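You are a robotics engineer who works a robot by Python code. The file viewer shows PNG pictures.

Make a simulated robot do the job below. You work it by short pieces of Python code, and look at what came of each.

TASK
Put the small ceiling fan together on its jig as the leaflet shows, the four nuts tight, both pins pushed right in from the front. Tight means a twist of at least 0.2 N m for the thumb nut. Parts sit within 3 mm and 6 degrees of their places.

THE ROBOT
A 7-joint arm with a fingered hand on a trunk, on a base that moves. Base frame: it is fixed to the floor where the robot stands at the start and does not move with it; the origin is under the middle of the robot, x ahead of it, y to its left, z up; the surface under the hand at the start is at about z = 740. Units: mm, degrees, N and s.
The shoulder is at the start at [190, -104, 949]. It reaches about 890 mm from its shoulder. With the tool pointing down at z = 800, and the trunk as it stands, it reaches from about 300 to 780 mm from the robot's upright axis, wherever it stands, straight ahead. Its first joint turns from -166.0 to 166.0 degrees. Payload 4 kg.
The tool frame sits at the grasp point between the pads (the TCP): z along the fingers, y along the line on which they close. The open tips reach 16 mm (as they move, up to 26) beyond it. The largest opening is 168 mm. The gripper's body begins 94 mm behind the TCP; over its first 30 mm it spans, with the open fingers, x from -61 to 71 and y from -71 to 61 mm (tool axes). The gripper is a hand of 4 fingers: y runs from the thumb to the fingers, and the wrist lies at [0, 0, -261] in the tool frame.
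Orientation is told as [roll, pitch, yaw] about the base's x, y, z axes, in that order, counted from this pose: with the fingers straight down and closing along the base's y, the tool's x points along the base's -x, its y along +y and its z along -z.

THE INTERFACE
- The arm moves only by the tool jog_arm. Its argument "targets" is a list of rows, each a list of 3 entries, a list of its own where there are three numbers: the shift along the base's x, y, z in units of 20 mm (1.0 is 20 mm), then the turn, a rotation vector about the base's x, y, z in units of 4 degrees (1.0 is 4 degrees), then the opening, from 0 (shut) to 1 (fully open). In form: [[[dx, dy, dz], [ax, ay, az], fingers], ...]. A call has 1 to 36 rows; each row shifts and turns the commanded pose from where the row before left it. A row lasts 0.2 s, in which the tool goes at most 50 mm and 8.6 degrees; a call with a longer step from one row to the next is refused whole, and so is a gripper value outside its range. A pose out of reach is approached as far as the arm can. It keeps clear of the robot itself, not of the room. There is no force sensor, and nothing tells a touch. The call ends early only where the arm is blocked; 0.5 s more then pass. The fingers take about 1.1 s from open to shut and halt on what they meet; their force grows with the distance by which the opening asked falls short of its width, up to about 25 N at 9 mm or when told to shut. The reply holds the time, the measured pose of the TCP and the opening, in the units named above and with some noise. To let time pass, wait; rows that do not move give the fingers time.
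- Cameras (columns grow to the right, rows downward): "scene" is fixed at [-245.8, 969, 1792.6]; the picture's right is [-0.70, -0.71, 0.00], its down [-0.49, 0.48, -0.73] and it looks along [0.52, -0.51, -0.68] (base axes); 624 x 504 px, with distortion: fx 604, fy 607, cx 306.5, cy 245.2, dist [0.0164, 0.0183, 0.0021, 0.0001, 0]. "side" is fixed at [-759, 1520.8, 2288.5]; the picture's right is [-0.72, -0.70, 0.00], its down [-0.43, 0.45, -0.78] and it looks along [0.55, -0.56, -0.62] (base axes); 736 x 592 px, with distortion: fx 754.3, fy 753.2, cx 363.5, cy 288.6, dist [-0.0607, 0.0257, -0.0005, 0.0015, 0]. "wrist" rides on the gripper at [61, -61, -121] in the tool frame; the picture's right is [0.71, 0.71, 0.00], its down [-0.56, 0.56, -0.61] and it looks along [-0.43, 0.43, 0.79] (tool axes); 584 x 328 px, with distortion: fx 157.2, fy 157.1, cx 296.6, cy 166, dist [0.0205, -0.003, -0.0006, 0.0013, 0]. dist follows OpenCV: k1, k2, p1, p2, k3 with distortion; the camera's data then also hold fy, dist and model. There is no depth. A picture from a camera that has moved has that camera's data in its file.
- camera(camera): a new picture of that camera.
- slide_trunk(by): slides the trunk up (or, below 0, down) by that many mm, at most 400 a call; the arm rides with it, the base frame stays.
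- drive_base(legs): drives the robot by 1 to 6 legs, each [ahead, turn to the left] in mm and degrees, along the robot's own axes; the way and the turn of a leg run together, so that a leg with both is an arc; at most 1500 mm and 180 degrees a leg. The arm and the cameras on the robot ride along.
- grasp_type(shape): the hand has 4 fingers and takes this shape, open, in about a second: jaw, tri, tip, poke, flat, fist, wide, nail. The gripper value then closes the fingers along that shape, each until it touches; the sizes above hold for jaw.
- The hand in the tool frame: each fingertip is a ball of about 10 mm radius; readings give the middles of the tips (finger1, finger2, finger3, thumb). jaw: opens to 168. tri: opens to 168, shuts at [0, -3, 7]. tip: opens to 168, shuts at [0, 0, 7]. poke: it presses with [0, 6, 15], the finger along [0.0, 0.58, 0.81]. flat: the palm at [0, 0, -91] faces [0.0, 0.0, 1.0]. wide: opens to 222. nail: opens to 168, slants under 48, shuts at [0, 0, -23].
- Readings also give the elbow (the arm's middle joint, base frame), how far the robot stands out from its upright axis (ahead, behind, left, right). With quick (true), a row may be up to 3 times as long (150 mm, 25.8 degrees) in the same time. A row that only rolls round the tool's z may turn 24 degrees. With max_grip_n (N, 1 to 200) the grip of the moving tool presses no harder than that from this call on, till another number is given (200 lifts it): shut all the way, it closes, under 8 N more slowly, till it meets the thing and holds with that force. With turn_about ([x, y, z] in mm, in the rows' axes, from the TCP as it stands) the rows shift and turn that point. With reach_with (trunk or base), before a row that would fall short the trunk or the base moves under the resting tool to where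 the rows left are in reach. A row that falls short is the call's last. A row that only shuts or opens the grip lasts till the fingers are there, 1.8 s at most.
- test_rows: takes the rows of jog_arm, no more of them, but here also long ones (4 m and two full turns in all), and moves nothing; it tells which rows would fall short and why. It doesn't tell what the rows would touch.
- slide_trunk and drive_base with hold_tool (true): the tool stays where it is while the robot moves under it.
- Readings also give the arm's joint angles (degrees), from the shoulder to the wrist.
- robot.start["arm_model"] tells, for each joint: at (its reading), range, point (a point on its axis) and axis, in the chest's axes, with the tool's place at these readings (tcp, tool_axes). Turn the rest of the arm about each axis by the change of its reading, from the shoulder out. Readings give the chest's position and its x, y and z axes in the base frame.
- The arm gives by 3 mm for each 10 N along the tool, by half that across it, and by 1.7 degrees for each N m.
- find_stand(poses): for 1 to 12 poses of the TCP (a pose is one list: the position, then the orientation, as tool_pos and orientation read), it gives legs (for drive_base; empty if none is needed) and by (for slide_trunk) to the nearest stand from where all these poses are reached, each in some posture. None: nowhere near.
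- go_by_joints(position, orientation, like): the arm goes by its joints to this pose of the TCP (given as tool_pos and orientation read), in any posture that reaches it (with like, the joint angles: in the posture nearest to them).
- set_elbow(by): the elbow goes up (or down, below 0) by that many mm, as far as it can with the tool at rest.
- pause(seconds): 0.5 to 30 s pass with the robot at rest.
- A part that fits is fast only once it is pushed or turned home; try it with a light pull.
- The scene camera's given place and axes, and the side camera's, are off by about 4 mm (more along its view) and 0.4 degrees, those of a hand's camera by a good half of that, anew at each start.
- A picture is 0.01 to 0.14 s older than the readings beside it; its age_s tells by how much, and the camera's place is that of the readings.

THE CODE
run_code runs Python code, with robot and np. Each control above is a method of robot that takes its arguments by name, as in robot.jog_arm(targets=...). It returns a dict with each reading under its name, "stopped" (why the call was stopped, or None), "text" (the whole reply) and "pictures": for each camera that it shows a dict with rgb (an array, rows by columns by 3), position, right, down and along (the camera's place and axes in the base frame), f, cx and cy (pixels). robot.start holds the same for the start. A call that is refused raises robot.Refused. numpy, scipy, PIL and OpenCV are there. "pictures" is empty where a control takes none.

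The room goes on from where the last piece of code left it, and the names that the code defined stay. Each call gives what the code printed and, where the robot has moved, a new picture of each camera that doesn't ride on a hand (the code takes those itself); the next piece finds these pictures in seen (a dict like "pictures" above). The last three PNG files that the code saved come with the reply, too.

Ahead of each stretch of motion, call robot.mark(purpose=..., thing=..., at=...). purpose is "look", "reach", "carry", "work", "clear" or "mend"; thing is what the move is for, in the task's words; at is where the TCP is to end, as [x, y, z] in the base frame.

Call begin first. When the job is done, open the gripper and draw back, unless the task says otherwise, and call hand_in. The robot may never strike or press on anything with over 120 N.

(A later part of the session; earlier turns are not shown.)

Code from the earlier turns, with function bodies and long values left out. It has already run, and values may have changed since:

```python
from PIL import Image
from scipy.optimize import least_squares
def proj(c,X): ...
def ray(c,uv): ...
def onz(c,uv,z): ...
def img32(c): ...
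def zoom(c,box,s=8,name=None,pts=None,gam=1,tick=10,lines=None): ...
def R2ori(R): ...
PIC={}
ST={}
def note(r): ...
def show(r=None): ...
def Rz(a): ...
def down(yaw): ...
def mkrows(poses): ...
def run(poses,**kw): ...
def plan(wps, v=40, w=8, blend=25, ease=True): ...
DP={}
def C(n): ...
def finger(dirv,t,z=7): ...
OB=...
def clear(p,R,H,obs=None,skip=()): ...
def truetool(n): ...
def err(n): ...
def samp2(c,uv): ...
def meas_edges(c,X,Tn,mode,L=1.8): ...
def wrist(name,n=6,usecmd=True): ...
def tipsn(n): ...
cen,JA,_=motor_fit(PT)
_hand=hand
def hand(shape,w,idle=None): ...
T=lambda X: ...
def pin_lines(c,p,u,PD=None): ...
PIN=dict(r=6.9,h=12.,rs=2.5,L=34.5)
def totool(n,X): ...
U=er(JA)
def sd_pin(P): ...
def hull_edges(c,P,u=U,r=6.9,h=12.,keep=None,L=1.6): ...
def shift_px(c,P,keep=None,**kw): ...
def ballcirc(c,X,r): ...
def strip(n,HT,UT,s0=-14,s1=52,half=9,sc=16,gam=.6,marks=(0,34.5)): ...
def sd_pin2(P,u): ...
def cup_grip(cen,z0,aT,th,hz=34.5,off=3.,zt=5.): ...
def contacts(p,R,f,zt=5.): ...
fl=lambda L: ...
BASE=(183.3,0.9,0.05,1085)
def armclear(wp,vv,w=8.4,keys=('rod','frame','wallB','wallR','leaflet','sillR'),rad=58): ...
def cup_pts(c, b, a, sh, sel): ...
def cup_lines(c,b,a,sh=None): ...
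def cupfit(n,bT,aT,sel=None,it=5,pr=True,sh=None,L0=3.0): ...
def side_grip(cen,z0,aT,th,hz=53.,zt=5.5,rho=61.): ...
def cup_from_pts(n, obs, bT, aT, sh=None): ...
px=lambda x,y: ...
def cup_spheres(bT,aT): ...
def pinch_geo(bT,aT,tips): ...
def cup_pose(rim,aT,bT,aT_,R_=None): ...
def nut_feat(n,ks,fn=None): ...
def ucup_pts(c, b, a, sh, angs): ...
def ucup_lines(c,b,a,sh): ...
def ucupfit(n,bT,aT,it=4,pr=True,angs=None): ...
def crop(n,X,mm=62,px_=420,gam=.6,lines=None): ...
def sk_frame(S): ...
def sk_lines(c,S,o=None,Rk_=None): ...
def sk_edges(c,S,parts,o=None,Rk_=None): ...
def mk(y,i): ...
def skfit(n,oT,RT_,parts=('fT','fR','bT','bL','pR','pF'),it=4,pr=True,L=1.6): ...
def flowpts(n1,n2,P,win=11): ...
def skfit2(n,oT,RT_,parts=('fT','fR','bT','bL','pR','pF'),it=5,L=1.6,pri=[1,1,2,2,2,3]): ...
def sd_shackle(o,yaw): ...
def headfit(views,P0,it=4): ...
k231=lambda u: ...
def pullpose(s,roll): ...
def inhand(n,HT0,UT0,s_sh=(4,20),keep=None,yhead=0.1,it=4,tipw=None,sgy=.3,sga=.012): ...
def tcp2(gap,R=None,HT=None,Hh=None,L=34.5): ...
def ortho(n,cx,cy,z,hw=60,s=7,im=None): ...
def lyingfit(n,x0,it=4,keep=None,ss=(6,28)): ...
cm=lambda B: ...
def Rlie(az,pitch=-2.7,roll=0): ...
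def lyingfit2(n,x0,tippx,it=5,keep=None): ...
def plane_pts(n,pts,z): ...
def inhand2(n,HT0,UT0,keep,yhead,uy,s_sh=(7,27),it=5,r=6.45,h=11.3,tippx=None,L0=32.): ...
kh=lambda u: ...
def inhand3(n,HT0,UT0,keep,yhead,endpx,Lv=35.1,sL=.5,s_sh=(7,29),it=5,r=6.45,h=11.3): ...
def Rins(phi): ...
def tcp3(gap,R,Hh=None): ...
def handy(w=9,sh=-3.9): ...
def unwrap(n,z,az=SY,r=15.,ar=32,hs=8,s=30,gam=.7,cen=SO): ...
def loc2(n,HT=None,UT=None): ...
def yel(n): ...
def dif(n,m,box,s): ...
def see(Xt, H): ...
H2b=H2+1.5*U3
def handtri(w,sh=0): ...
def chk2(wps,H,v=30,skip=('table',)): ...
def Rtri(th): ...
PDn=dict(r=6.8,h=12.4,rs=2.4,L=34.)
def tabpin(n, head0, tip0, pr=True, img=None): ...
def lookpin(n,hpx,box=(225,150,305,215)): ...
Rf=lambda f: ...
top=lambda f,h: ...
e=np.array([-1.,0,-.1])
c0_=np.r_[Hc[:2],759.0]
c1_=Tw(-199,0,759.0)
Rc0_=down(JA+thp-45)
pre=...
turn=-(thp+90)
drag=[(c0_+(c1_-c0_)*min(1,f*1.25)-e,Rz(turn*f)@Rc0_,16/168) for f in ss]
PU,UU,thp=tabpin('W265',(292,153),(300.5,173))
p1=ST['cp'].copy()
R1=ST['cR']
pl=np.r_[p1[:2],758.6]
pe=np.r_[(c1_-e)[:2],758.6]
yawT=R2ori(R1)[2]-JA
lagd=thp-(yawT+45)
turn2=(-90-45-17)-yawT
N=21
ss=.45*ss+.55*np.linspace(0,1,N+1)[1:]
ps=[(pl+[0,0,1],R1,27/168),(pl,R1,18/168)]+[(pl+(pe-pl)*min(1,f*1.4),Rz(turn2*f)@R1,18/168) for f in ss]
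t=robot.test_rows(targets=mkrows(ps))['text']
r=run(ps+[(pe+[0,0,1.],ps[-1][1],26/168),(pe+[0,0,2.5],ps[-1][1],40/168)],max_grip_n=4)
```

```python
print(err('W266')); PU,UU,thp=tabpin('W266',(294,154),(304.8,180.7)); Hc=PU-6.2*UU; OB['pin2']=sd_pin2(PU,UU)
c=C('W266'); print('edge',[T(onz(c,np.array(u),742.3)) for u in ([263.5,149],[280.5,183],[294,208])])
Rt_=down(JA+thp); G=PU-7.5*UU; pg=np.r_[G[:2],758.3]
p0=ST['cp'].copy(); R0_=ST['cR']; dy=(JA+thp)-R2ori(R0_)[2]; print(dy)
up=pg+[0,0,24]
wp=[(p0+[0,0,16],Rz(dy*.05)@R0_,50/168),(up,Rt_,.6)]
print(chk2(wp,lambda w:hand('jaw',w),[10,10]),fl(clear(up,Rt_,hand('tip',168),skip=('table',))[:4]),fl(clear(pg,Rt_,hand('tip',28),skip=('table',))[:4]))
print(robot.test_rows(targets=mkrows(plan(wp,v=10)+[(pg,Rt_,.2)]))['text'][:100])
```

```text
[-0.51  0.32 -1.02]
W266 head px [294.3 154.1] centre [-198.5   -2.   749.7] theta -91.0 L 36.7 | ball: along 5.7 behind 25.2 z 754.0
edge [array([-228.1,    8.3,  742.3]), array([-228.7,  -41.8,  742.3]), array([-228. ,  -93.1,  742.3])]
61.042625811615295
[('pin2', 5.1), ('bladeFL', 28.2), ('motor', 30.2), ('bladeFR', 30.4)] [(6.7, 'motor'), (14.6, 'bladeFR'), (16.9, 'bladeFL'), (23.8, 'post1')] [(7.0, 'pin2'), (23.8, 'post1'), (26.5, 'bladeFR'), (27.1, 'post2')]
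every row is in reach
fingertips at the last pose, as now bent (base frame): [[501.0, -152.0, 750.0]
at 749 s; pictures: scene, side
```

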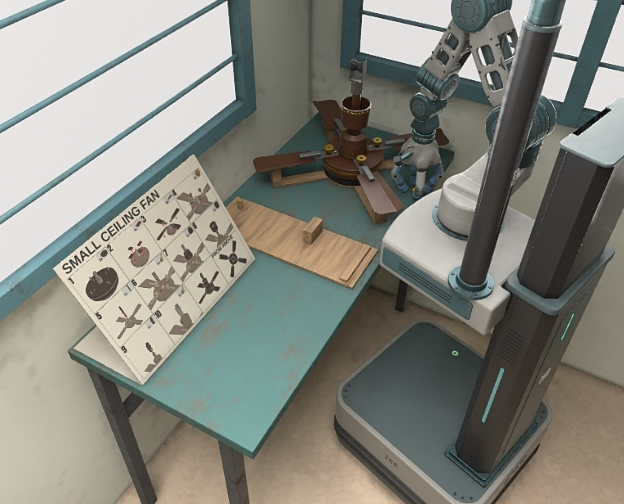

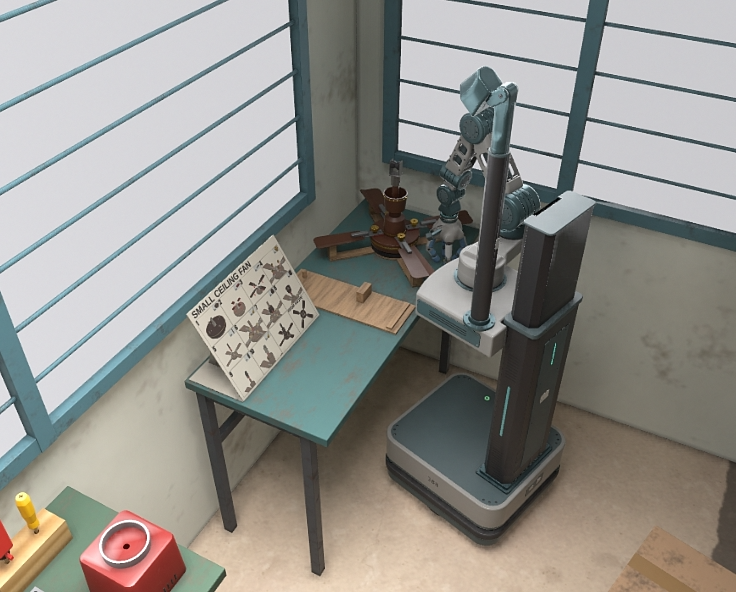

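```python
robot.mark(purpose='mend',thing='second pin',at=pg.tolist())
e=np.array([-.7,0,-.8])
wp=[(p0+[0,0,16],Rz(dy*.05)@R0_,50/168),(up-4*U-e,Rt_,.75)]
r=run(plan(wp,v=9),max_grip_n=200)
r=note(robot.grasp_type(shape='tip')); ST['g']=1.0
q0_=ST['cp'].copy(); hv=pg+[0,0,12]-e
ps=[(q0_+(hv-q0_)*f,Rt_,g_/168) for f,g_ in ((.02,135),(.1,102),(.25,70),(.5,44),(.75,32),(.93,32),(1,32))]
r=run(ps); show(r)
wrist('W267',12); n='W267'; c=C(n); print(err(n))
Image.fromarray(np.hstack([zoom(c,(250,120,330,195),9,gam=.6),zoom(c,(250,120,330,195),9,gam=.6,lines=pin_lines(c,PU,UU,PDn))])).save('a.png')
```

```text
t 755.3 pos [508.4, -179.9, 769.7] ori [0.0, -0.4, -74.7] w 36.0 stop None
   q [89.9, -87.2, 27.5, 136.7, 0.4, 15.6, -18.2] tips [[124.1, -0.5, -12.4], [0.1, 29.7, 7.3], [-123.5, 0.2, -13.3], [-0.2, -27.1, 6.6]] trunk [-566.0, 24.0]
   cmd [ 509.76 -179.23  771.1 ] [  0.    0.  -74.3] meas-cmd [-1.36 -0.67 -1.4 ]
[-0.17 -0.7  -0.8 ]
at 755 s; pictures: scene, side, a.png
```

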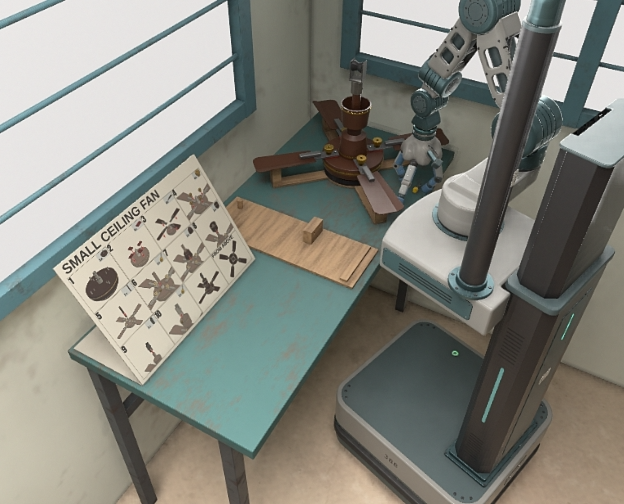

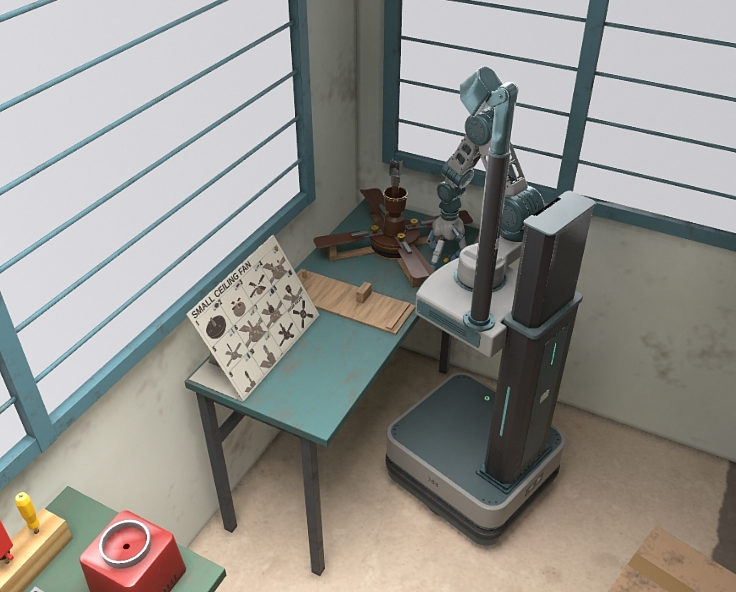

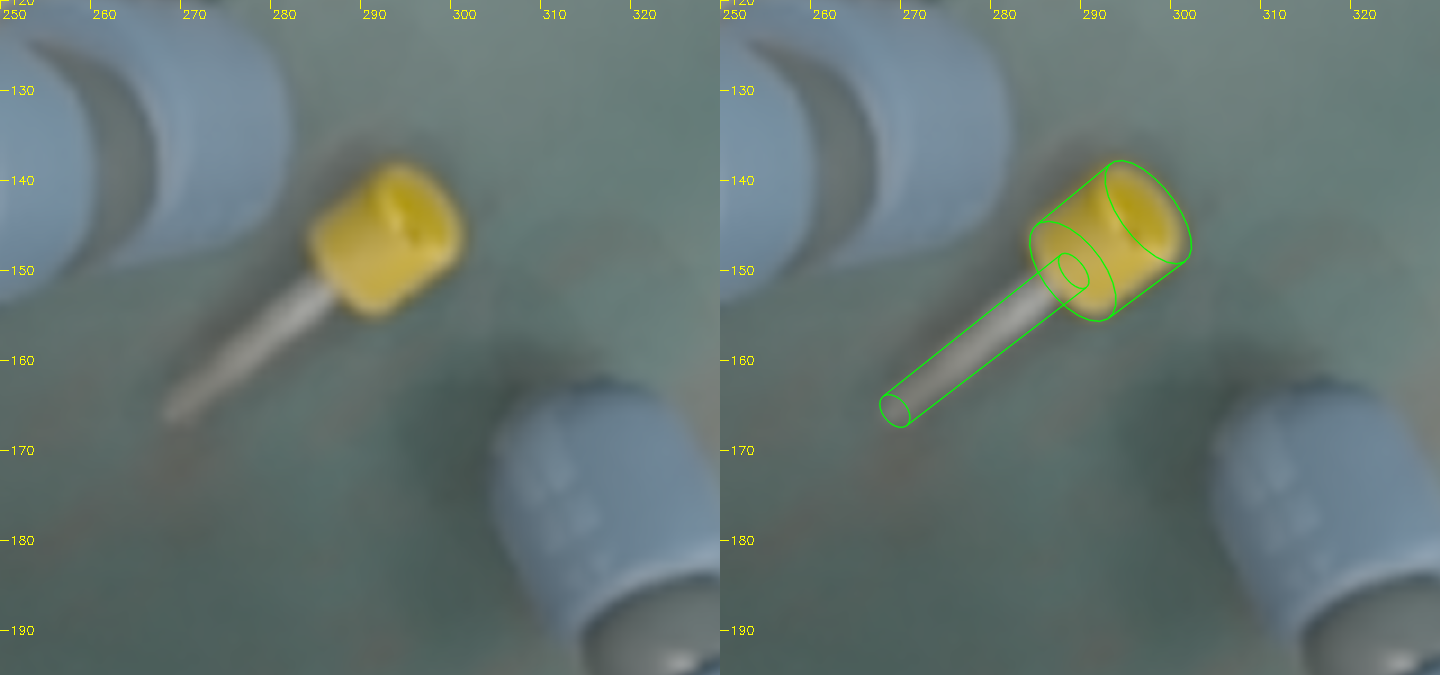

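```python
n='W267'; sh=shift_px(C(n),PU,u=UU,r=6.6,h=11.8); print(sh,totool(n,PU-7.5*UU))
c=C(n); hp=proj(c,PU-6*UU)+sh[0][:2]; dP=onz(c,hp,(PU-6*UU)[2])-(PU-6*UU); PU=PU+dP; print(dP)
G=PU-7.3*UU; p,R=truetool(n); tgt=np.r_[G[:2],758.0]; d=tgt-p; p0=ST['cp'].copy(); print(d)
r=run([(p0+d*f,Rt_,32/168) for f in (.25,.6,.85,1.)]); show(r)
wrist('W268',12); n='W268'; c=C(n); print(err(n),totool(n,G),shift_px(c,PU,u=UU,r=6.6,h=11.8))
Image.fromarray(np.hstack([zoom(c,(250,120,330,195),9,gam=.6),zoom(c,(250,120,330,195),9,gam=.6,lines=pin_lines(c,PU,UU,PDn))])).save('a.png')
```

```text
(array([-0.14, -0.38, -0.35]), 40, np.float64(0.12)) [ 0.94 -0.33 20.45]
[-0.46  0.1   0.  ]
[ -0.93   0.62 -12.3 ]
t 756.5 pos [508.1, -178.4, 758.2] ori [0.0, -0.4, -74.7] w 32.3 stop None
   q [91.9, -89.5, 30.9, 134.9, 0.4, 14.0, -17.9] tips [[125.5, 0.2, -13.4], [-0.3, 25.5, 6.5], [-123.5, 0.2, -13.3], [-0.5, -25.4, 7.3]] trunk [-566.0, 24.0]
   cmd [ 508.83 -178.61  758.8 ] [  0.    0.  -74.3] meas-cmd [-0.73  0.21 -0.6 ]
[-0.29  0.11 -0.6 ] [-0.77 -0.11  8.38] (array([ 0.25, -0.24, -0.39]), 40, np.float64(0.08))
at 756 s; pictures: scene, side, a.png
```

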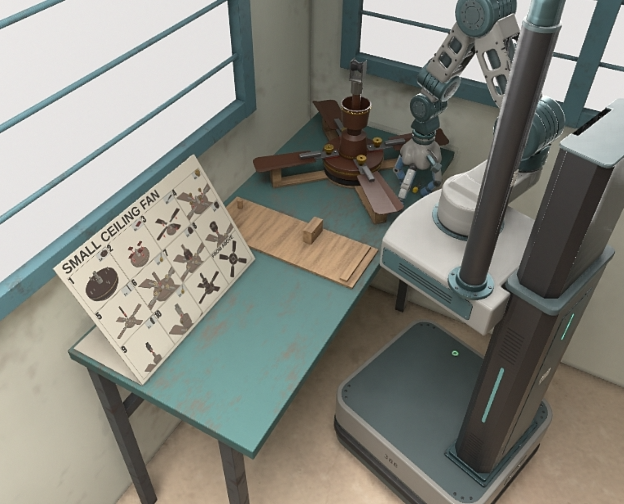

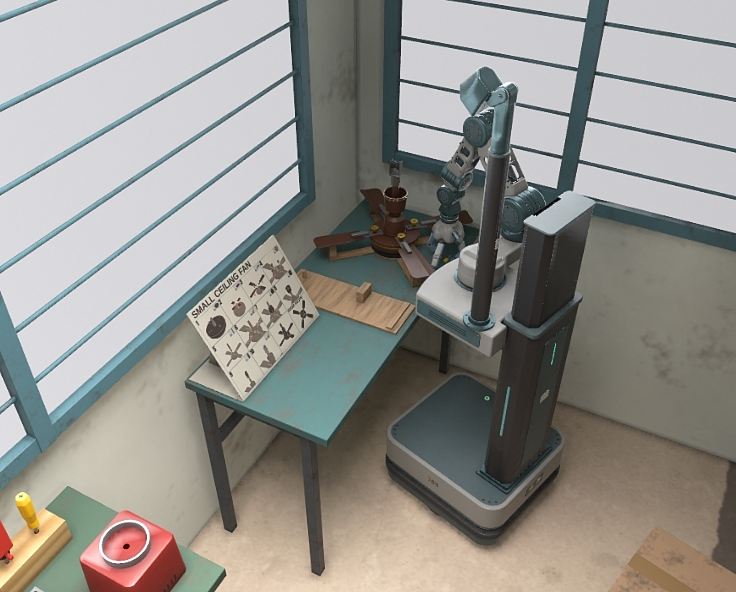

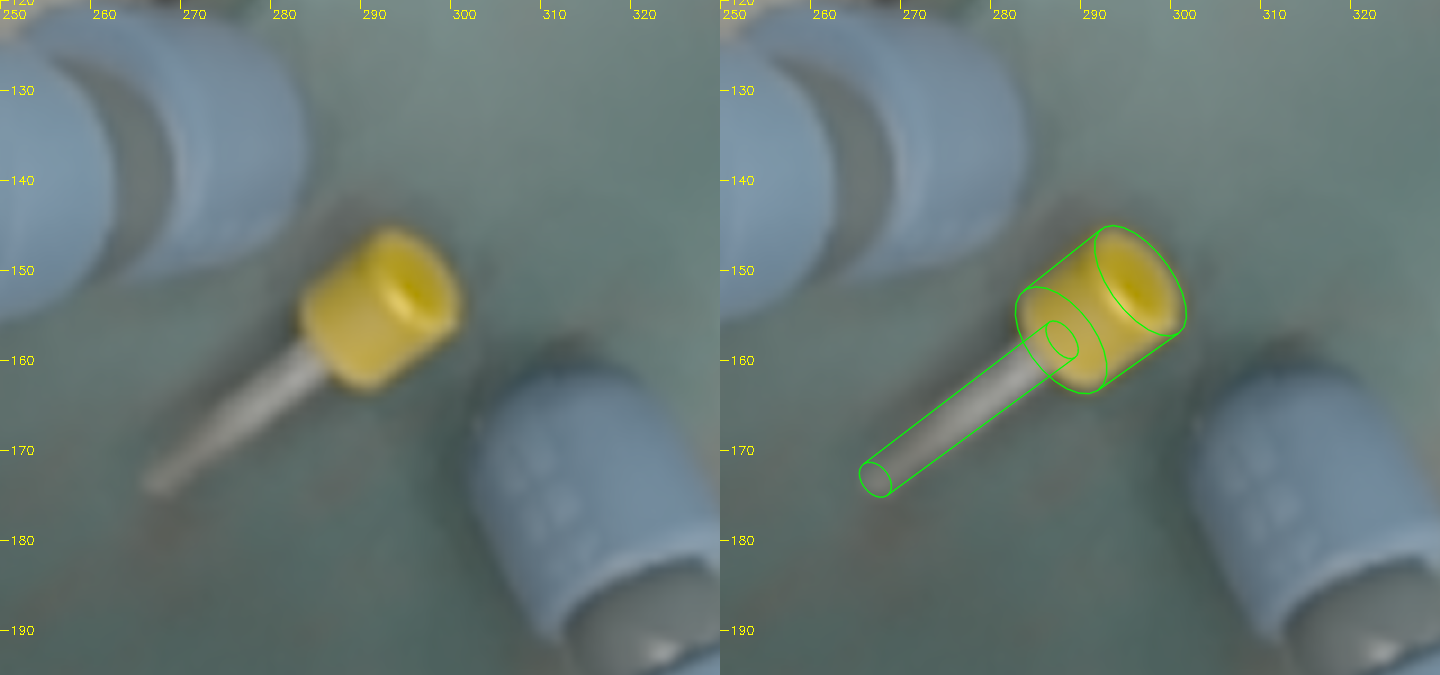

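```python
p1=ST['cp']+[0,0,-.8]
r=run([(p1,Rt_,26/168),(p1,Rt_,0.0)],max_grip_n=8); show(r)
wrist('W269',10)
h0=max(0,(ST['p']-ST['cp'])[2]+.8)
r=run([(p1+[0,0,h],Rt_,0.0) for h in (h0*.6,h0,h0+.3,h0+.8,h0+2,h0+4.5,h0+8.5)],max_grip_n=8); show(r)
wrist('W270',16)
Image.fromarray(np.hstack([zoom(C(k),(255,125,325,190),11,gam=.6) for k in ('W269','W270')])).save('a.png')
```

```text
t 758.2 pos [508.6, -179.8, 758.2] ori [0.1, -0.4, -74.7] w 3.3 stop None
   q [91.9, -89.5, 30.7, 134.9, 0.3, 14.2, -17.9] tips [[123.7, -0.5, -13.1], [0.0, 14.3, 8.3], [-123.5, 0.2, -13.3], [0.2, -12.8, 7.3]] trunk [-566.0, 24.0]
   cmd [ 508.83 -178.61  758.  ] [  0.    0.  -74.3] meas-cmd [-0.23 -1.19  0.2 ]
t 760.1 pos [508.8, -179.0, 766.2] ori [0.0, -0.4, -74.6] w 8.6 stop None
   q [91.8, -89.4, 28.9, 135.4, 0.4, 15.6, -18.0] tips [[98.8, 0.2, 5.1], [-0.1, 12.6, 6.1], [-108.7, 0.3, 0.4], [-0.9, -12.9, 5.5]] trunk [-566.0, 24.0]
   cmd [ 508.83 -178.61  767.5 ] [  0.    0.  -74.3] meas-cmd [-0.03 -0.39 -1.3 ]
at 760 s; pictures: scene, side, a.png
```

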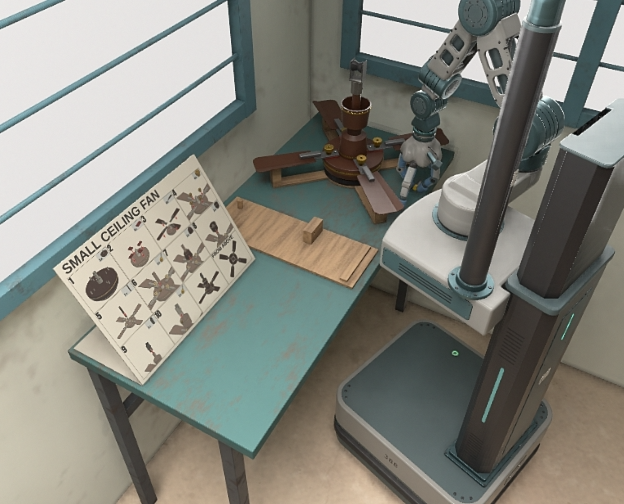

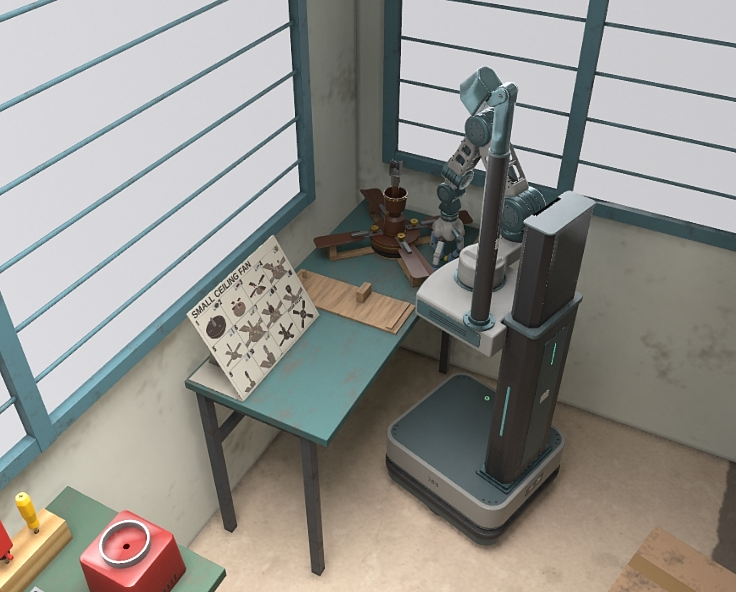

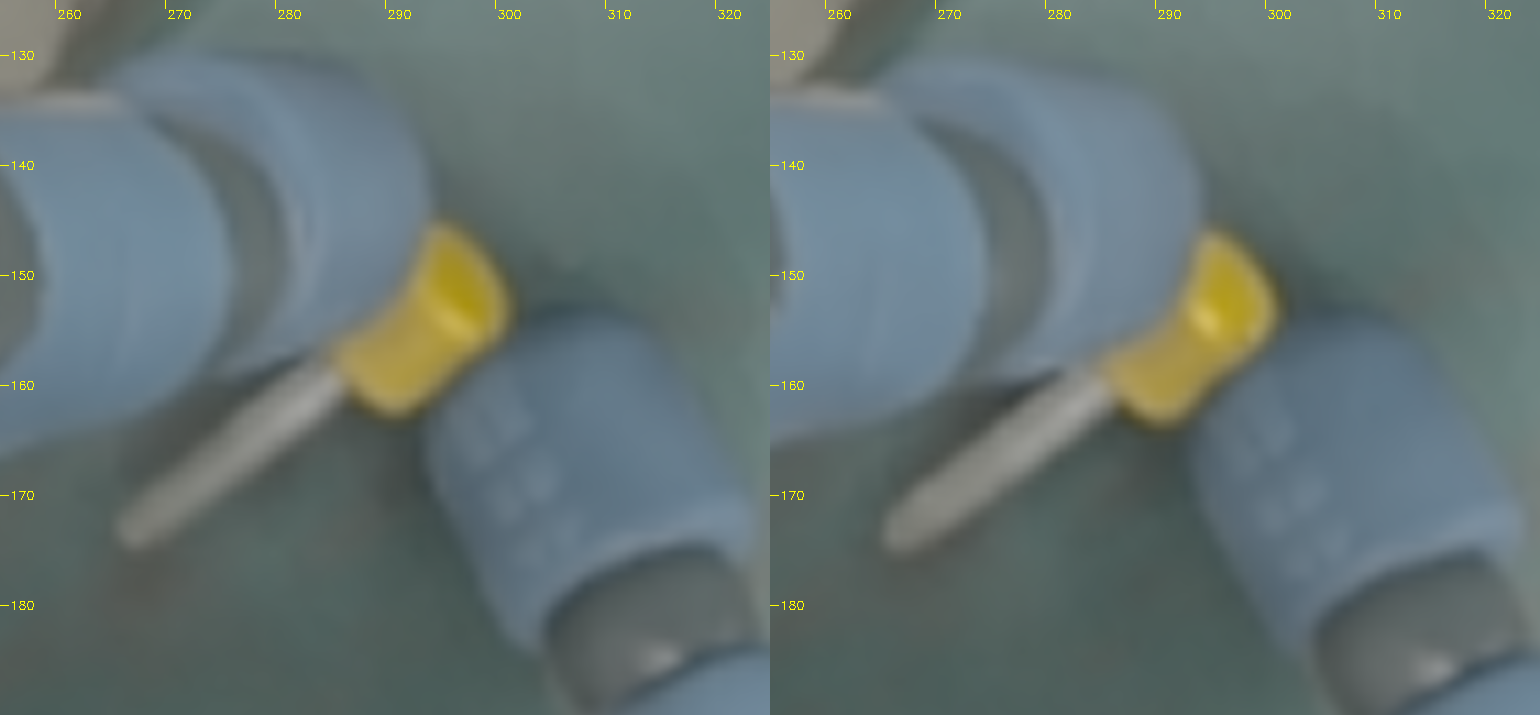

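```python
def pinfit(n,HT0,UT0,keep,endpx,pri,s_sh=(7,28),it=5,r=6.5,h=11.8,Lv=35.,sL=.6):
    # pri: (y of grip point, sd), (z of grip point, sd), (uy, sd), (uz, sd)
    c=C(n); p,R=truetool(n); x=np.r_[np.zeros(5),Lv]
    e1=np.array([0,1.,0]); e2=np.cross(UT0,e1); e2/=np.linalg.norm(e2)
    def pose(x):
        u=UT0+x[3]*e1+x[4]*e2; u/=np.linalg.norm(u); return HT0+x[:3],u
    for i in range(it):
        HT,UT=pose(x); P=p+R@HT; u=R@UT
        X,q,nn=hull_edges(c,P,u=u,r=r,h=h,keep=keep,L=1.6 if i<2 else 1.2)
        d=c['position']-P; d=d-(d@u)*u; d/=np.linalg.norm(d); e=np.cross(u,d)
        ss=np.arange(s_sh[0],s_sh[1],1.5); Xs=np.vstack([P+ss[:,None]*u+k*2.3*e for k in(1,-1)]); qs,ns=meas_edges(c,Xs,np.tile(u,(len(Xs),1)),['grad']*len(Xs),1.3)
        sgs=np.sign(((proj(c,Xs)-proj(c,np.vstack([P+ss[:,None]*u]*2)))*ns).sum(1))
        def f(y):
            H_,U_=pose(y); P_=p+R@H_; u_=R@U_; g=H_-7.5*U_
            mv=lambda X:X+(P_-P)+((X-P)@u)[:,None]*(u_-u)
            return np.r_[((proj(c,mv(X))-q)*nn).sum(1)/.25,(((proj(c,mv(Xs))-qs)*ns).sum(1)+sgs*y[6])/.3,[(v-m)/s for v,(m,s) in zip((g[1],g[2],U_[1],U_[2]),pri)],y[6]/.5,(proj(c,P_+y[5]*u_)-endpx)/.3,(y[5]-Lv)/sL]
        s=least_squares(f,np.r_[x,0],loss='soft_l1'); x=s.x[:6]
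    HT,UT=pose(x); print(n,'HT',HT.round(2),'UT',UT.round(3),'Lv',x[5].round(1),'tip',(HT+x[5]*UT).round(2),'grip',(HT-7.5*UT).round(2)); return HT,UT,x[5]
nk=lambda u:~((u[:,0]<287)&(u[:,1]>156.5)&(u[:,1]<162))
A=pinfit('W268',np.array([-7.8,0,9.2]),np.array([-.991,0,.13]),nk,np.array([266.,174.3]),((0,3),(8.4,.3),(0,.1),(.13,.01)),sL=3)
kh2=lambda u:((u[:,0]>294.5)&(u[:,1]<155))|((u[:,1]>161.5)&(u[:,0]>287.5)&(u[:,0]<292.5))
B=pinfit('W269',A[0],A[1],kh2,np.array([266.,174.3]),((.5,.6),(8.4,.3),(A[1][1],.03),(.13,.01)),Lv=A[2],sL=.3)
HT4,UT4,L4=pinfit('W270',B[0],B[1],kh2,np.array([265.6,174.5]),((-.15,.5),(7.4,.6),(B[1][1],.02),(.14,.025)),Lv=A[2],sL=.3)
Image.fromarray(np.vstack([strip('W268',A[0],A[1],s1=42,sc=20),strip('W270',HT4,UT4,s1=42,sc=20)])).save('b.png')
```

```text
W268 HT [-8.94  1.09 11.88] UT [-0.99  0.02  0.14] Lv 38.2 tip [-46.8    1.69  17.09] grip [-1.51  0.98 10.86]
W269 HT [-7.29 -0.83  9.59] UT [-0.99  0.04  0.14] Lv 38.2 tip [-45.09   0.61  14.81] grip [ 0.14 -1.11  8.57]
W270 HT [-7.69 -0.56  9.13] UT [-0.99  0.03  0.15] Lv 38.3 tip [-45.52   0.58  14.9 ] grip [-0.28 -0.79  8.  ]
at 760 s; pictures: b.png
```

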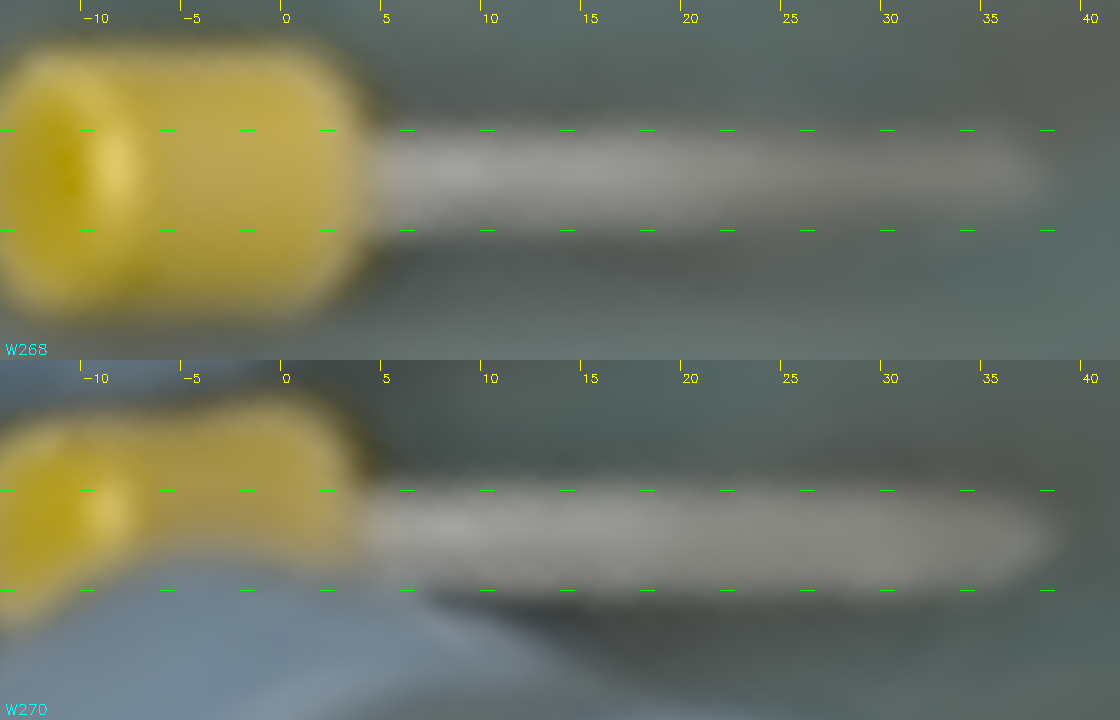

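```python
def centreline(n,a,b,hw=3.6,mode='grey'):
    # a,b: rough pixels along the shank; returns line points from the mean of the two edges
    c=C(n); a=np.array(a,float); b=np.array(b,float); t=(b-a)/np.linalg.norm(b-a); nn=np.array([-t[1],t[0]]); s=np.linspace(-hw,hw,49); pts=[]
    for f in np.linspace(0,1,14):
        q=a+f*(b-a); v=sum(samp2(c,(q+nn*s[:,None]+t*k)[None])[0] for k in (-.6,0,.6))/3
        g=v[:,0]-v[:,1]   # shank is neutral, table is green
        bg=np.linspace(g[:4].mean(),g[-4:].mean(),49); w=np.maximum(g-bg,0); w=np.maximum(w-.3*w.max(),0); pts.append(q+nn*(w*s).sum()/w.sum())
    return np.array(pts)
def plane(n,pts):
    D=ray(C(n),pts); D/=np.linalg.norm(D,axis=1)[:,None]; return np.linalg.svd(D)[2][2]
def headc(n,h0):
    c=C(n); im=img32(c); x0,y0=int(h0[0])-14,int(h0[1])-14; sub=im[y0:y0+29,x0:x0+29]; y=((sub[...,0]+sub[...,1])/2-sub[...,2])/(sub[...,:2].mean(2)+10); w=np.clip((y-.15)/.15,0,1)
    yy,xx=np.mgrid[:29,:29]; return np.array([x0+(w*xx).sum()/w.sum(),y0+(w*yy).sum()/w.sum()])
sets={'A':[('W258',(256,186),(267,196.3),(249.5,179),(269.3,198.2)),('W259',(294.3,158),(294.5,173),(294.5,147.5),(294.6,175.8))],
      'B':[('W266',(297.8,164),(303,176),(294,154),(304.8,181.2)),('W267',(284,153.7),(271,164.3),(293,146.5),(268.2,166.7)),('W268',(283,161.3),(269,172),(292,154.5),(265.8,174.5))],
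      'C':[('W255',(270,142.8),(284,147.4),(263.5,141),(286.6,148.2)),('W256',(259,180.4),(279,187.7),(251,177.5),(282,188.7))]}
for k,S in sets.items():
    Ns=[];Nh=[]
    for n,a,b,h0,tp in S:
        pts=centreline(n,a,b); Ns.append(plane(n,pts)); hc=headc(n,h0); Nh.append(plane(n,np.vstack([pts]+[hc]*6)))
    for nm,N_ in (('shank',Ns),('with head',Nh)):
        u=np.linalg.svd(np.array(N_))[2][2]; n,a,b,h0,tp=S[0]; 
        if (onz(C(n),np.array(b,float),746.)-onz(C(n),np.array(a,float),746.))@u<0: u=-u
        Ls=[]
        for n,a,b,h0,tp in S:
            c=C(n); Hc_=onz(c,headc(n,h0),749.6); d=ray(c,np.array(tp,float)); d/=np.linalg.norm(d); x=np.linalg.lstsq(np.c_[u,-d],c['position']-Hc_,rcond=None)[0]; Ls.append((round(x[0],1),round(np.degrees(np.arccos(abs(d@u))))))
        print(k,nm,'theta',round(np.degrees(np.arctan2(u[1],u[0]))-JA,1),'tilt',round(-np.degrees(np.arcsin(u[2])),1),'centre-to-end, view angle',Ls)
```

```text
A shank theta 79.8 tilt 5.0 centre-to-end, view angle [(np.float64(41.3), 49), (np.float64(42.3), 43)]
A with head theta 79.7 tilt 7.3 centre-to-end, view angle [(np.float64(42.5), 47), (np.float64(44.2), 41)]
B shank theta -88.8 tilt 9.4 centre-to-end, view angle [(np.float64(45.6), 38), (np.float64(44.6), 46), (np.float64(45.6), 44)]
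B with head theta -90.6 tilt 5.0 centre-to-end, view angle [(np.float64(42.3), 42), (np.float64(41.5), 51), (np.float64(42.1), 49)]
C shank theta 110.5 tilt 6.8 centre-to-end, view angle [(np.float64(42.8), 75), (np.float64(41.8), 66)]
C with head theta 121.0 tilt -4.5 centre-to-end, view angle [(np.float64(41.3), 90), (np.float64(38.6), 81)]
at 760 s; pictures: none, as the robot has not moved
```

```python
import inspect
print(PIN)
HT0=np.array([-7.8,-.2,8.2]); UT0=np.array([-.993,.01,.11]); UT0/=np.linalg.norm(UT0)
HT5,UT5,L5=pinfit('W270',HT0,UT0,kh2,endpx=(265.6,174.5),pri=((-0.15,.5),(7.4,.6),(0.01,.02),(0.11,.025)),Lv=35.8)
p,R=truetool('W270'); c=C('W270')
PD5=dict(r=6.6,h=12.2,rs=2.4,L=L5)
a=zoom(c,(250,140,350,210),s=10,gam=.6); b=zoom(c,(250,140,350,210),s=10,gam=.6,lines=pin_lines(c,p+R@HT5,R@UT5,PD5))
Image.fromarray(np.vstack([a,b])).save('a.png')
print(ST['r'].keys())
```

```text
{'r': 6.9, 'h': 12.0, 'rs': 2.5, 'L': 34.5}
W270 HT [-7.53 -0.77  8.66] UT [-0.99  0.01  0.11] Lv 36.2 tip [-43.54  -0.5   12.49] grip [-0.08 -0.83  7.86]
dict_keys(['stopped', 'text', 'time_s', 'tool_pos', 'orientation', 'grip_width', 'shape', 'fingertips', 'joint angles', 'elbow', "joints allow a turn about the tool's z of", 'trunk travel left (down, up)', 'robot x, y, heading', 'stands out', 'chest position', 'chest axes', 'pictures'])
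at 760 s; pictures: a.png
```

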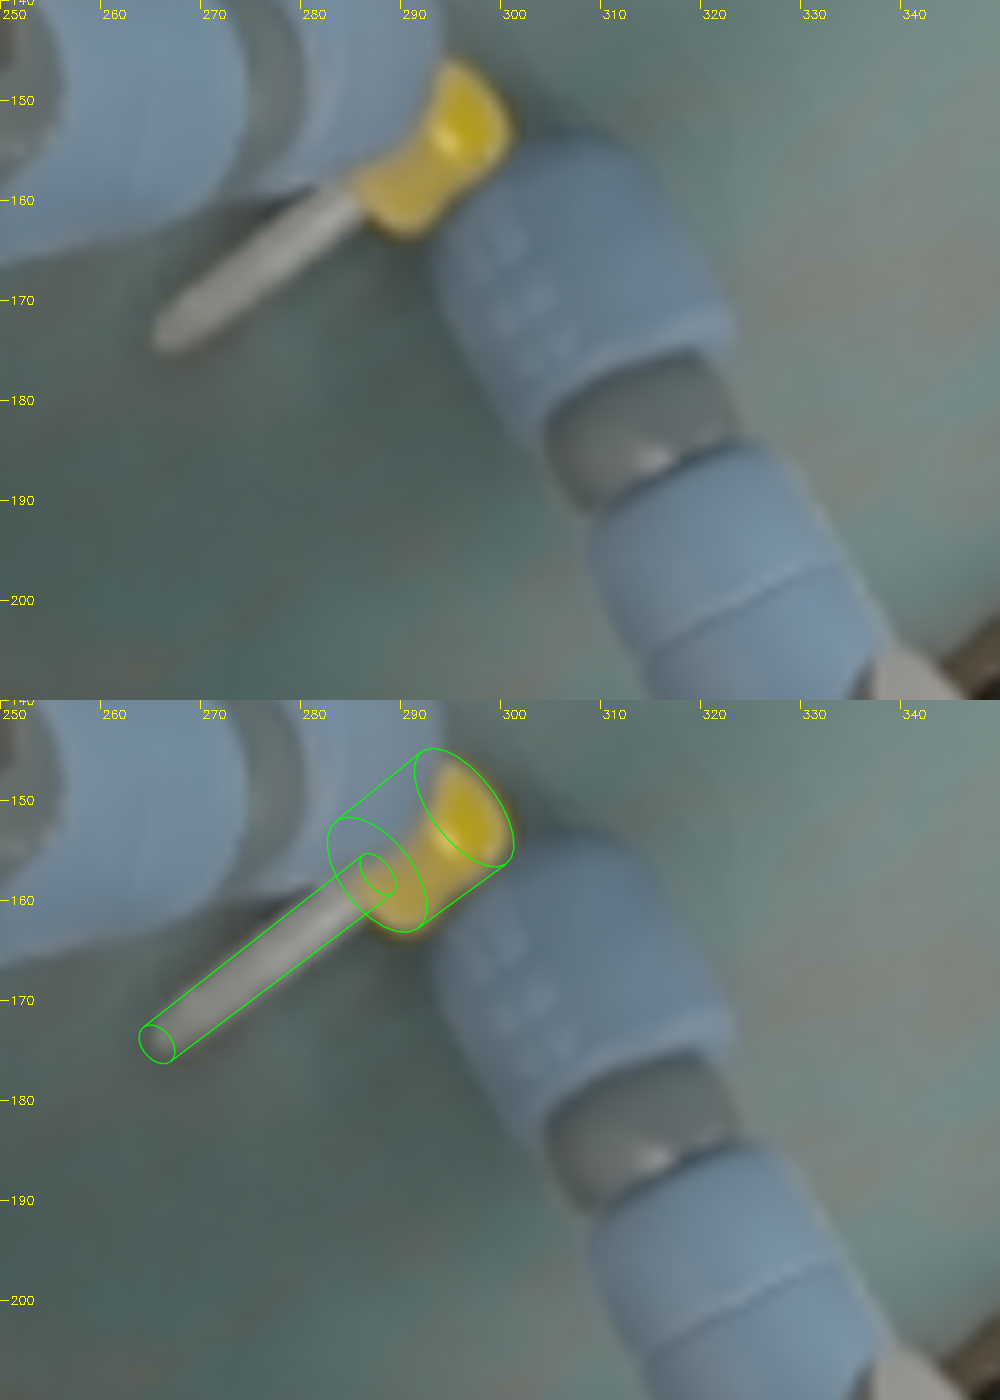

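```python
ks=[k for k in PIC if k.startswith('W') and k[1:].isdigit() and int(k[1:])>=262]
print(ks)
for k in ks:
    p,R=truetool(k); print(k,p.round(2),np.round(R2ori(R),2),PIC[k]['cmd'][0].round(2),PIC[k]['r']['grip_width'],DP.get(k))
ims=[zoom(C(k),(255,140,315,190),s=8,gam=.6) for k in ks[-4:]]
Image.fromarray(np.vstack([np.hstack(ims[:2]),np.hstack(ims[2:])])).save('a.png')
```

```text
['W262', 'W263', 'W264', 'W265', 'W266', 'W267', 'W268', 'W269', 'W270']
W262 [ 555.67 -157.65  767.25] [ 0.04 -0.22 51.  ] [ 556.07 -157.61  768.1 ] 4.7 None
W263 [ 555.53 -158.16  770.25] [ 0.1  -0.29 51.02] [ 556.07 -157.61  770.1 ] 34.6 None
W264 [ 534.71 -167.3   758.92] [-0.14 -0.43 -4.43] [ 535.11 -167.3   759.1 ] 17.6 None
W265 [ 535.08 -167.56  761.05] [-0.18 -0.48 -4.35] [ 535.11 -167.3   761.1 ] 35.6 None
W266 [ 508.89 -178.41  760.08] [   0.05   -0.21 -135.69] [ 509.4  -178.73  761.1 ] 39.5 None
W267 [ 509.59 -179.93  770.3 ] [  0.04  -0.34 -74.6 ] [ 509.76 -179.23  771.1 ] 36.0 None
W268 [ 508.54 -178.51  758.2 ] [  0.02  -0.32 -74.57] [ 508.83 -178.61  758.8 ] 32.3 None
W269 [ 508.7  -178.59  758.16] [  0.09  -0.35 -74.57] [ 508.83 -178.61  758.  ] 3.3 None
W270 [ 508.78 -178.75  766.83] [  0.02  -0.34 -74.51] [ 508.83 -178.61  767.5 ] 8.6 None
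at 760 s; pictures: a.png
```

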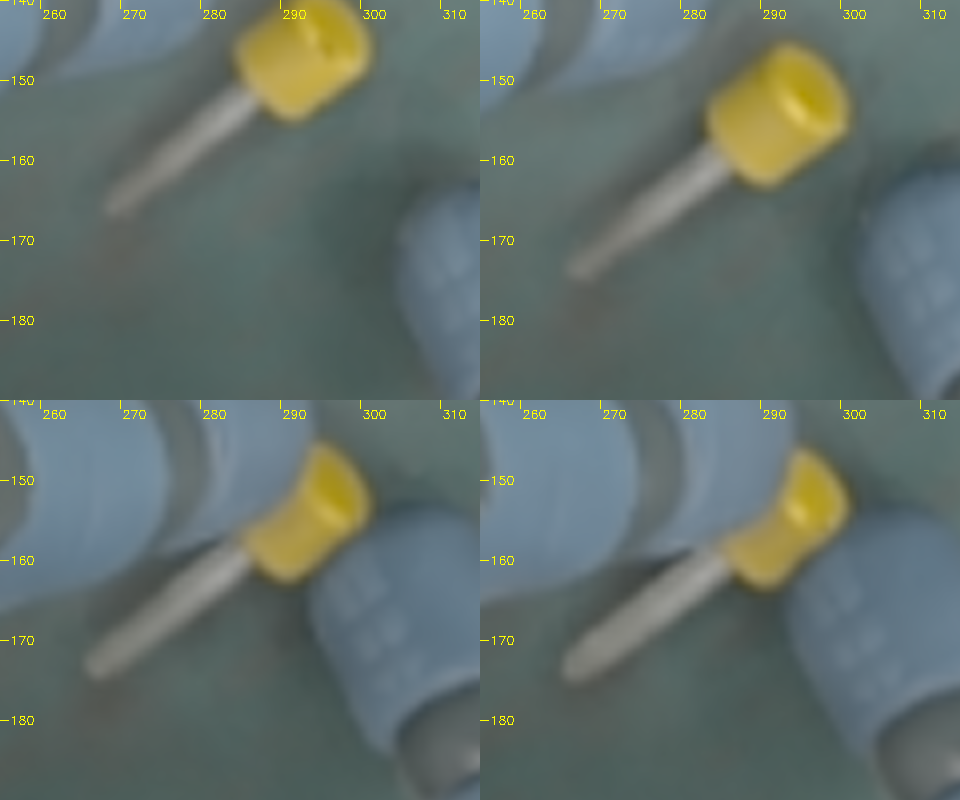

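```python
for n,px in (('W268',(266.5,174.4)),('W269',(266.0,174.3))):
    X=onz(C(n),px,744.7); print(n,totool(n,X).round(2))
HT5,UT5,L5=pinfit('W270',HT0,UT0,kh2,endpx=(265.6,174.6),pri=((-0.15,.4),(9.0,.4),(0.01,.02),(0.11,.02)),Lv=35.8)
print(pinfit('W269',HT0,UT0,kh2,endpx=(266.0,174.3),pri=((-0.15,.4),(9.0,.4),(0.01,.02),(0.11,.02)),Lv=35.8))
print(PIC['W269']['r']['fingertips'],PIC['W270']['r']['fingertips'])
print(ST['r']['joint angles'],ST['r']['robot x, y, heading'],ST['r']['trunk travel left (down, up)'],BASE)
```

```text
W268 [-43.92   0.73  13.74]
W269 [-44.18   0.24  13.72]
W270 HT [-8.04 -0.25  9.72] UT [-0.99  0.    0.1 ] Lv 36.3 tip [-44.16  -0.19  13.23] grip [-0.58 -0.26  9.  ]
W269 HT [-7.51 -0.66  9.84] UT [-0.99  0.01  0.09] Lv 36.2 tip [-43.55  -0.13  13.23] grip [-0.05 -0.77  9.14]
(array([-7.51, -0.66,  9.84]), array([-1.  ,  0.01,  0.09]), np.float64(36.19786581751428))
[[123.7, -0.5, -13.1], [0.0, 14.3, 8.3], [-123.5, 0.2, -13.3], [0.2, -12.8, 7.3]] [[98.8, 0.2, 5.1], [-0.1, 12.6, 6.1], [-108.7, 0.3, 0.4], [-0.9, -12.9, 5.5]]
[91.8, -89.4, 28.9, 135.4, 0.4, 15.6, -18.0] [182.8, -2.3, 0.3] [-566.0, 24.0] (183.3, 0.9, 0.05, 1085)
at 760 s; pictures: none, as the robot has not moved
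```

```python
P=[(300,163),(303,170),(296,162),(305,154),(315,157),(312,184),(292,146),(287,155),(296,152),(290,161),(276,166),(267,173)]
print(np.c_[np.array(P),flowpts('W269','W270',P,win=9)].round(2))
ims=[]
for n in ('W269','W270'):
    c=C(n); tp=tipsn(n); ims.append(zoom(c,(262,125,332,195),s=10,gam=.6,lines=[ballcirc(c,tp[1],9.3),ballcirc(c,tp[3],9.3)]))
Image.fromarray(np.hstack(ims)).save('a.png')
```

```text
[[300.   163.    -0.33   0.68]
 [303.   170.    -0.91   1.42]
 [296.   162.    -0.52   0.76]
 [305.   154.    -0.18  -0.06]
 [315.   157.    -2.33  -0.31]
 [312.   184.    -0.17   1.11]
 [292.   146.     0.46   0.6 ]
 [287.   155.    -2.38   1.82]
 [296.   152.    -0.1    0.16]
 [290.   161.    -0.29   0.77]
 [276.   166.    -3.23   2.58]
 [267.   173.    -0.6    0.18]]
at 760 s; pictures: a.png
```

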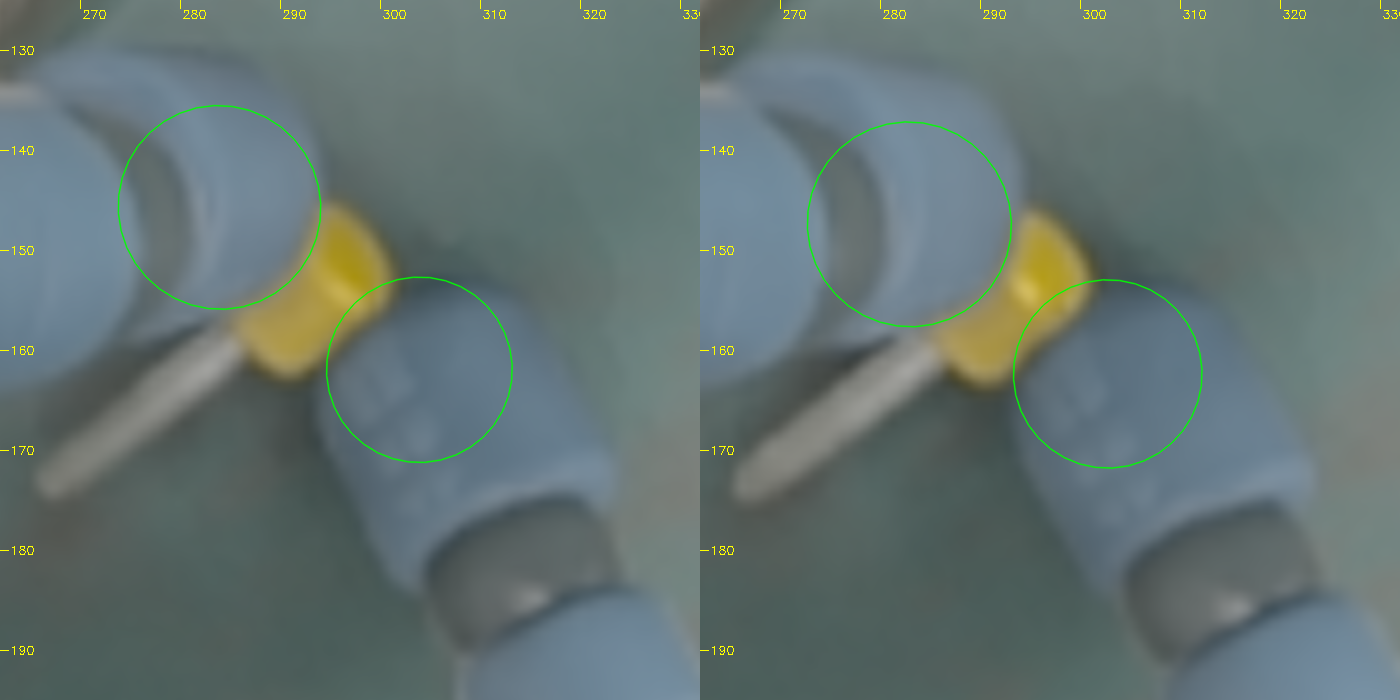

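```python
OB.pop('pin2',None)
HT3=np.array([-7.55,-.65,8.55]); TP3=np.array([-43.55,-.4,12.4]); L3=np.linalg.norm(TP3-HT3); UT3=(TP3-HT3)/L3; th3=np.degrees(np.arcsin(UT3[2])); print(UT3,L3,th3)
def handz():
    o=finger((0,1),12.6+1.5,6)+finger((0,-1),12.9+1.5,5.7)+finger((1,0),98,5)+finger((-1,0),103,3)
    return np.vstack([np.array(o),_hand('tipc',9)[76:]])
Hy=handz()
pinS=np.array([np.r_[HT3+s*UT3,2.5] for s in np.arange(0,35,4)]+[np.r_[HT3-6*UT3,8]])
HyP=np.vstack([Hy,pinS])
q0=np.array(ST['r']['joint angles'])
for phi in (-50,-55,-60,-65,-68,-72):
    R=Rins(phi); o=[]
    for gap in (7,0,-10,-20,-26,-30):
        p=tcp3(gap,R,H2b); o.append([(round(float(v),1),k) for v,k in clear(p,R,Hy,skip=('table',))[:2]])
    print(phi,np.round(R2ori(R),1),tcp3(7,R,H2b).round(1)); print('   ',o)
```

```text
[-0.99  0.01  0.11] 36.20614588712806 6.104118067798244
-50 [-50.2  -4.2  21.7] [ 634.1 -137.1 1015.4]
    [[(1.6, 'shackle'), (13.6, 'rod')], [(6.6, 'shackle'), (18.7, 'rod')], [(13.9, 'shackle'), (26.1, 'rod')], [(10.6, 'shackle'), (17.2, 'rod')], [(4.7, 'shackle'), (11.3, 'rod')], [(0.8, 'shackle'), (7.4, 'rod')]]
-55 [-55.2  -3.8  22.1] [ 634.  -136.8 1014.8]
    [[(3.2, 'shackle'), (14.8, 'rod')], [(8.1, 'shackle'), (20.1, 'rod')], [(15.4, 'shackle'), (26.2, 'cupU')], [(10.5, 'shackle'), (17.0, 'rod')], [(4.6, 'shackle'), (11.0, 'rod')], [(0.8, 'shackle'), (7.1, 'rod')]]
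-60 [-60.2  -3.4  22.4] [ 633.9 -136.5 1014.2]
    [[(5.1, 'shackle'), (15.6, 'rod')], [(9.7, 'shackle'), (21.0, 'rod')], [(16.8, 'shackle'), (24.7, 'cupU')], [(10.5, 'shackle'), (16.8, 'rod')], [(4.6, 'shackle'), (10.9, 'rod')], [(0.7, 'shackle'), (6.9, 'rod')]]
-65 [-65.2  -2.9  22.7] [ 633.9 -136.2 1013.6]
    [[(7.2, 'shackle'), (16.3, 'rod')], [(11.4, 'shackle'), (21.8, 'rod')], [(18.2, 'shackle'), (23.1, 'cupU')], [(10.4, 'shackle'), (16.8, 'rod')], [(4.5, 'shackle'), (10.8, 'rod')], [(0.6, 'shackle'), (6.8, 'rod')]]
-68 [-68.1  -2.6  22.8] [ 633.8 -136.1 1013.2]
    [[(8.4, 'shackle'), (16.6, 'rod')], [(12.4, 'shackle'), (22.2, 'rod')], [(19.1, 'shackle'), (21.9, 'cupU')], [(10.4, 'shackle'), (16.7, 'rod')], [(4.5, 'shackle'), (10.7, 'rod')], [(0.6, 'shackle'), (6.7, 'rod')]]
-72 [-72.1  -2.3  23. ] [ 633.8 -136.  1012.7]
    [[(10.1, 'shackle'), (17.0, 'rod')], [(13.9, 'shackle'), (22.6, 'rod')], [(20.1, 'cupU'), (20.4, 'shackle')], [(10.4, 'shackle'), (16.3, 'cupU')], [(4.5, 'shackle'), (10.8, 'rod')], [(0.7, 'shackle'), (6.8, 'rod')]]
at 760 s; pictures: none, as the robot has not moved
```

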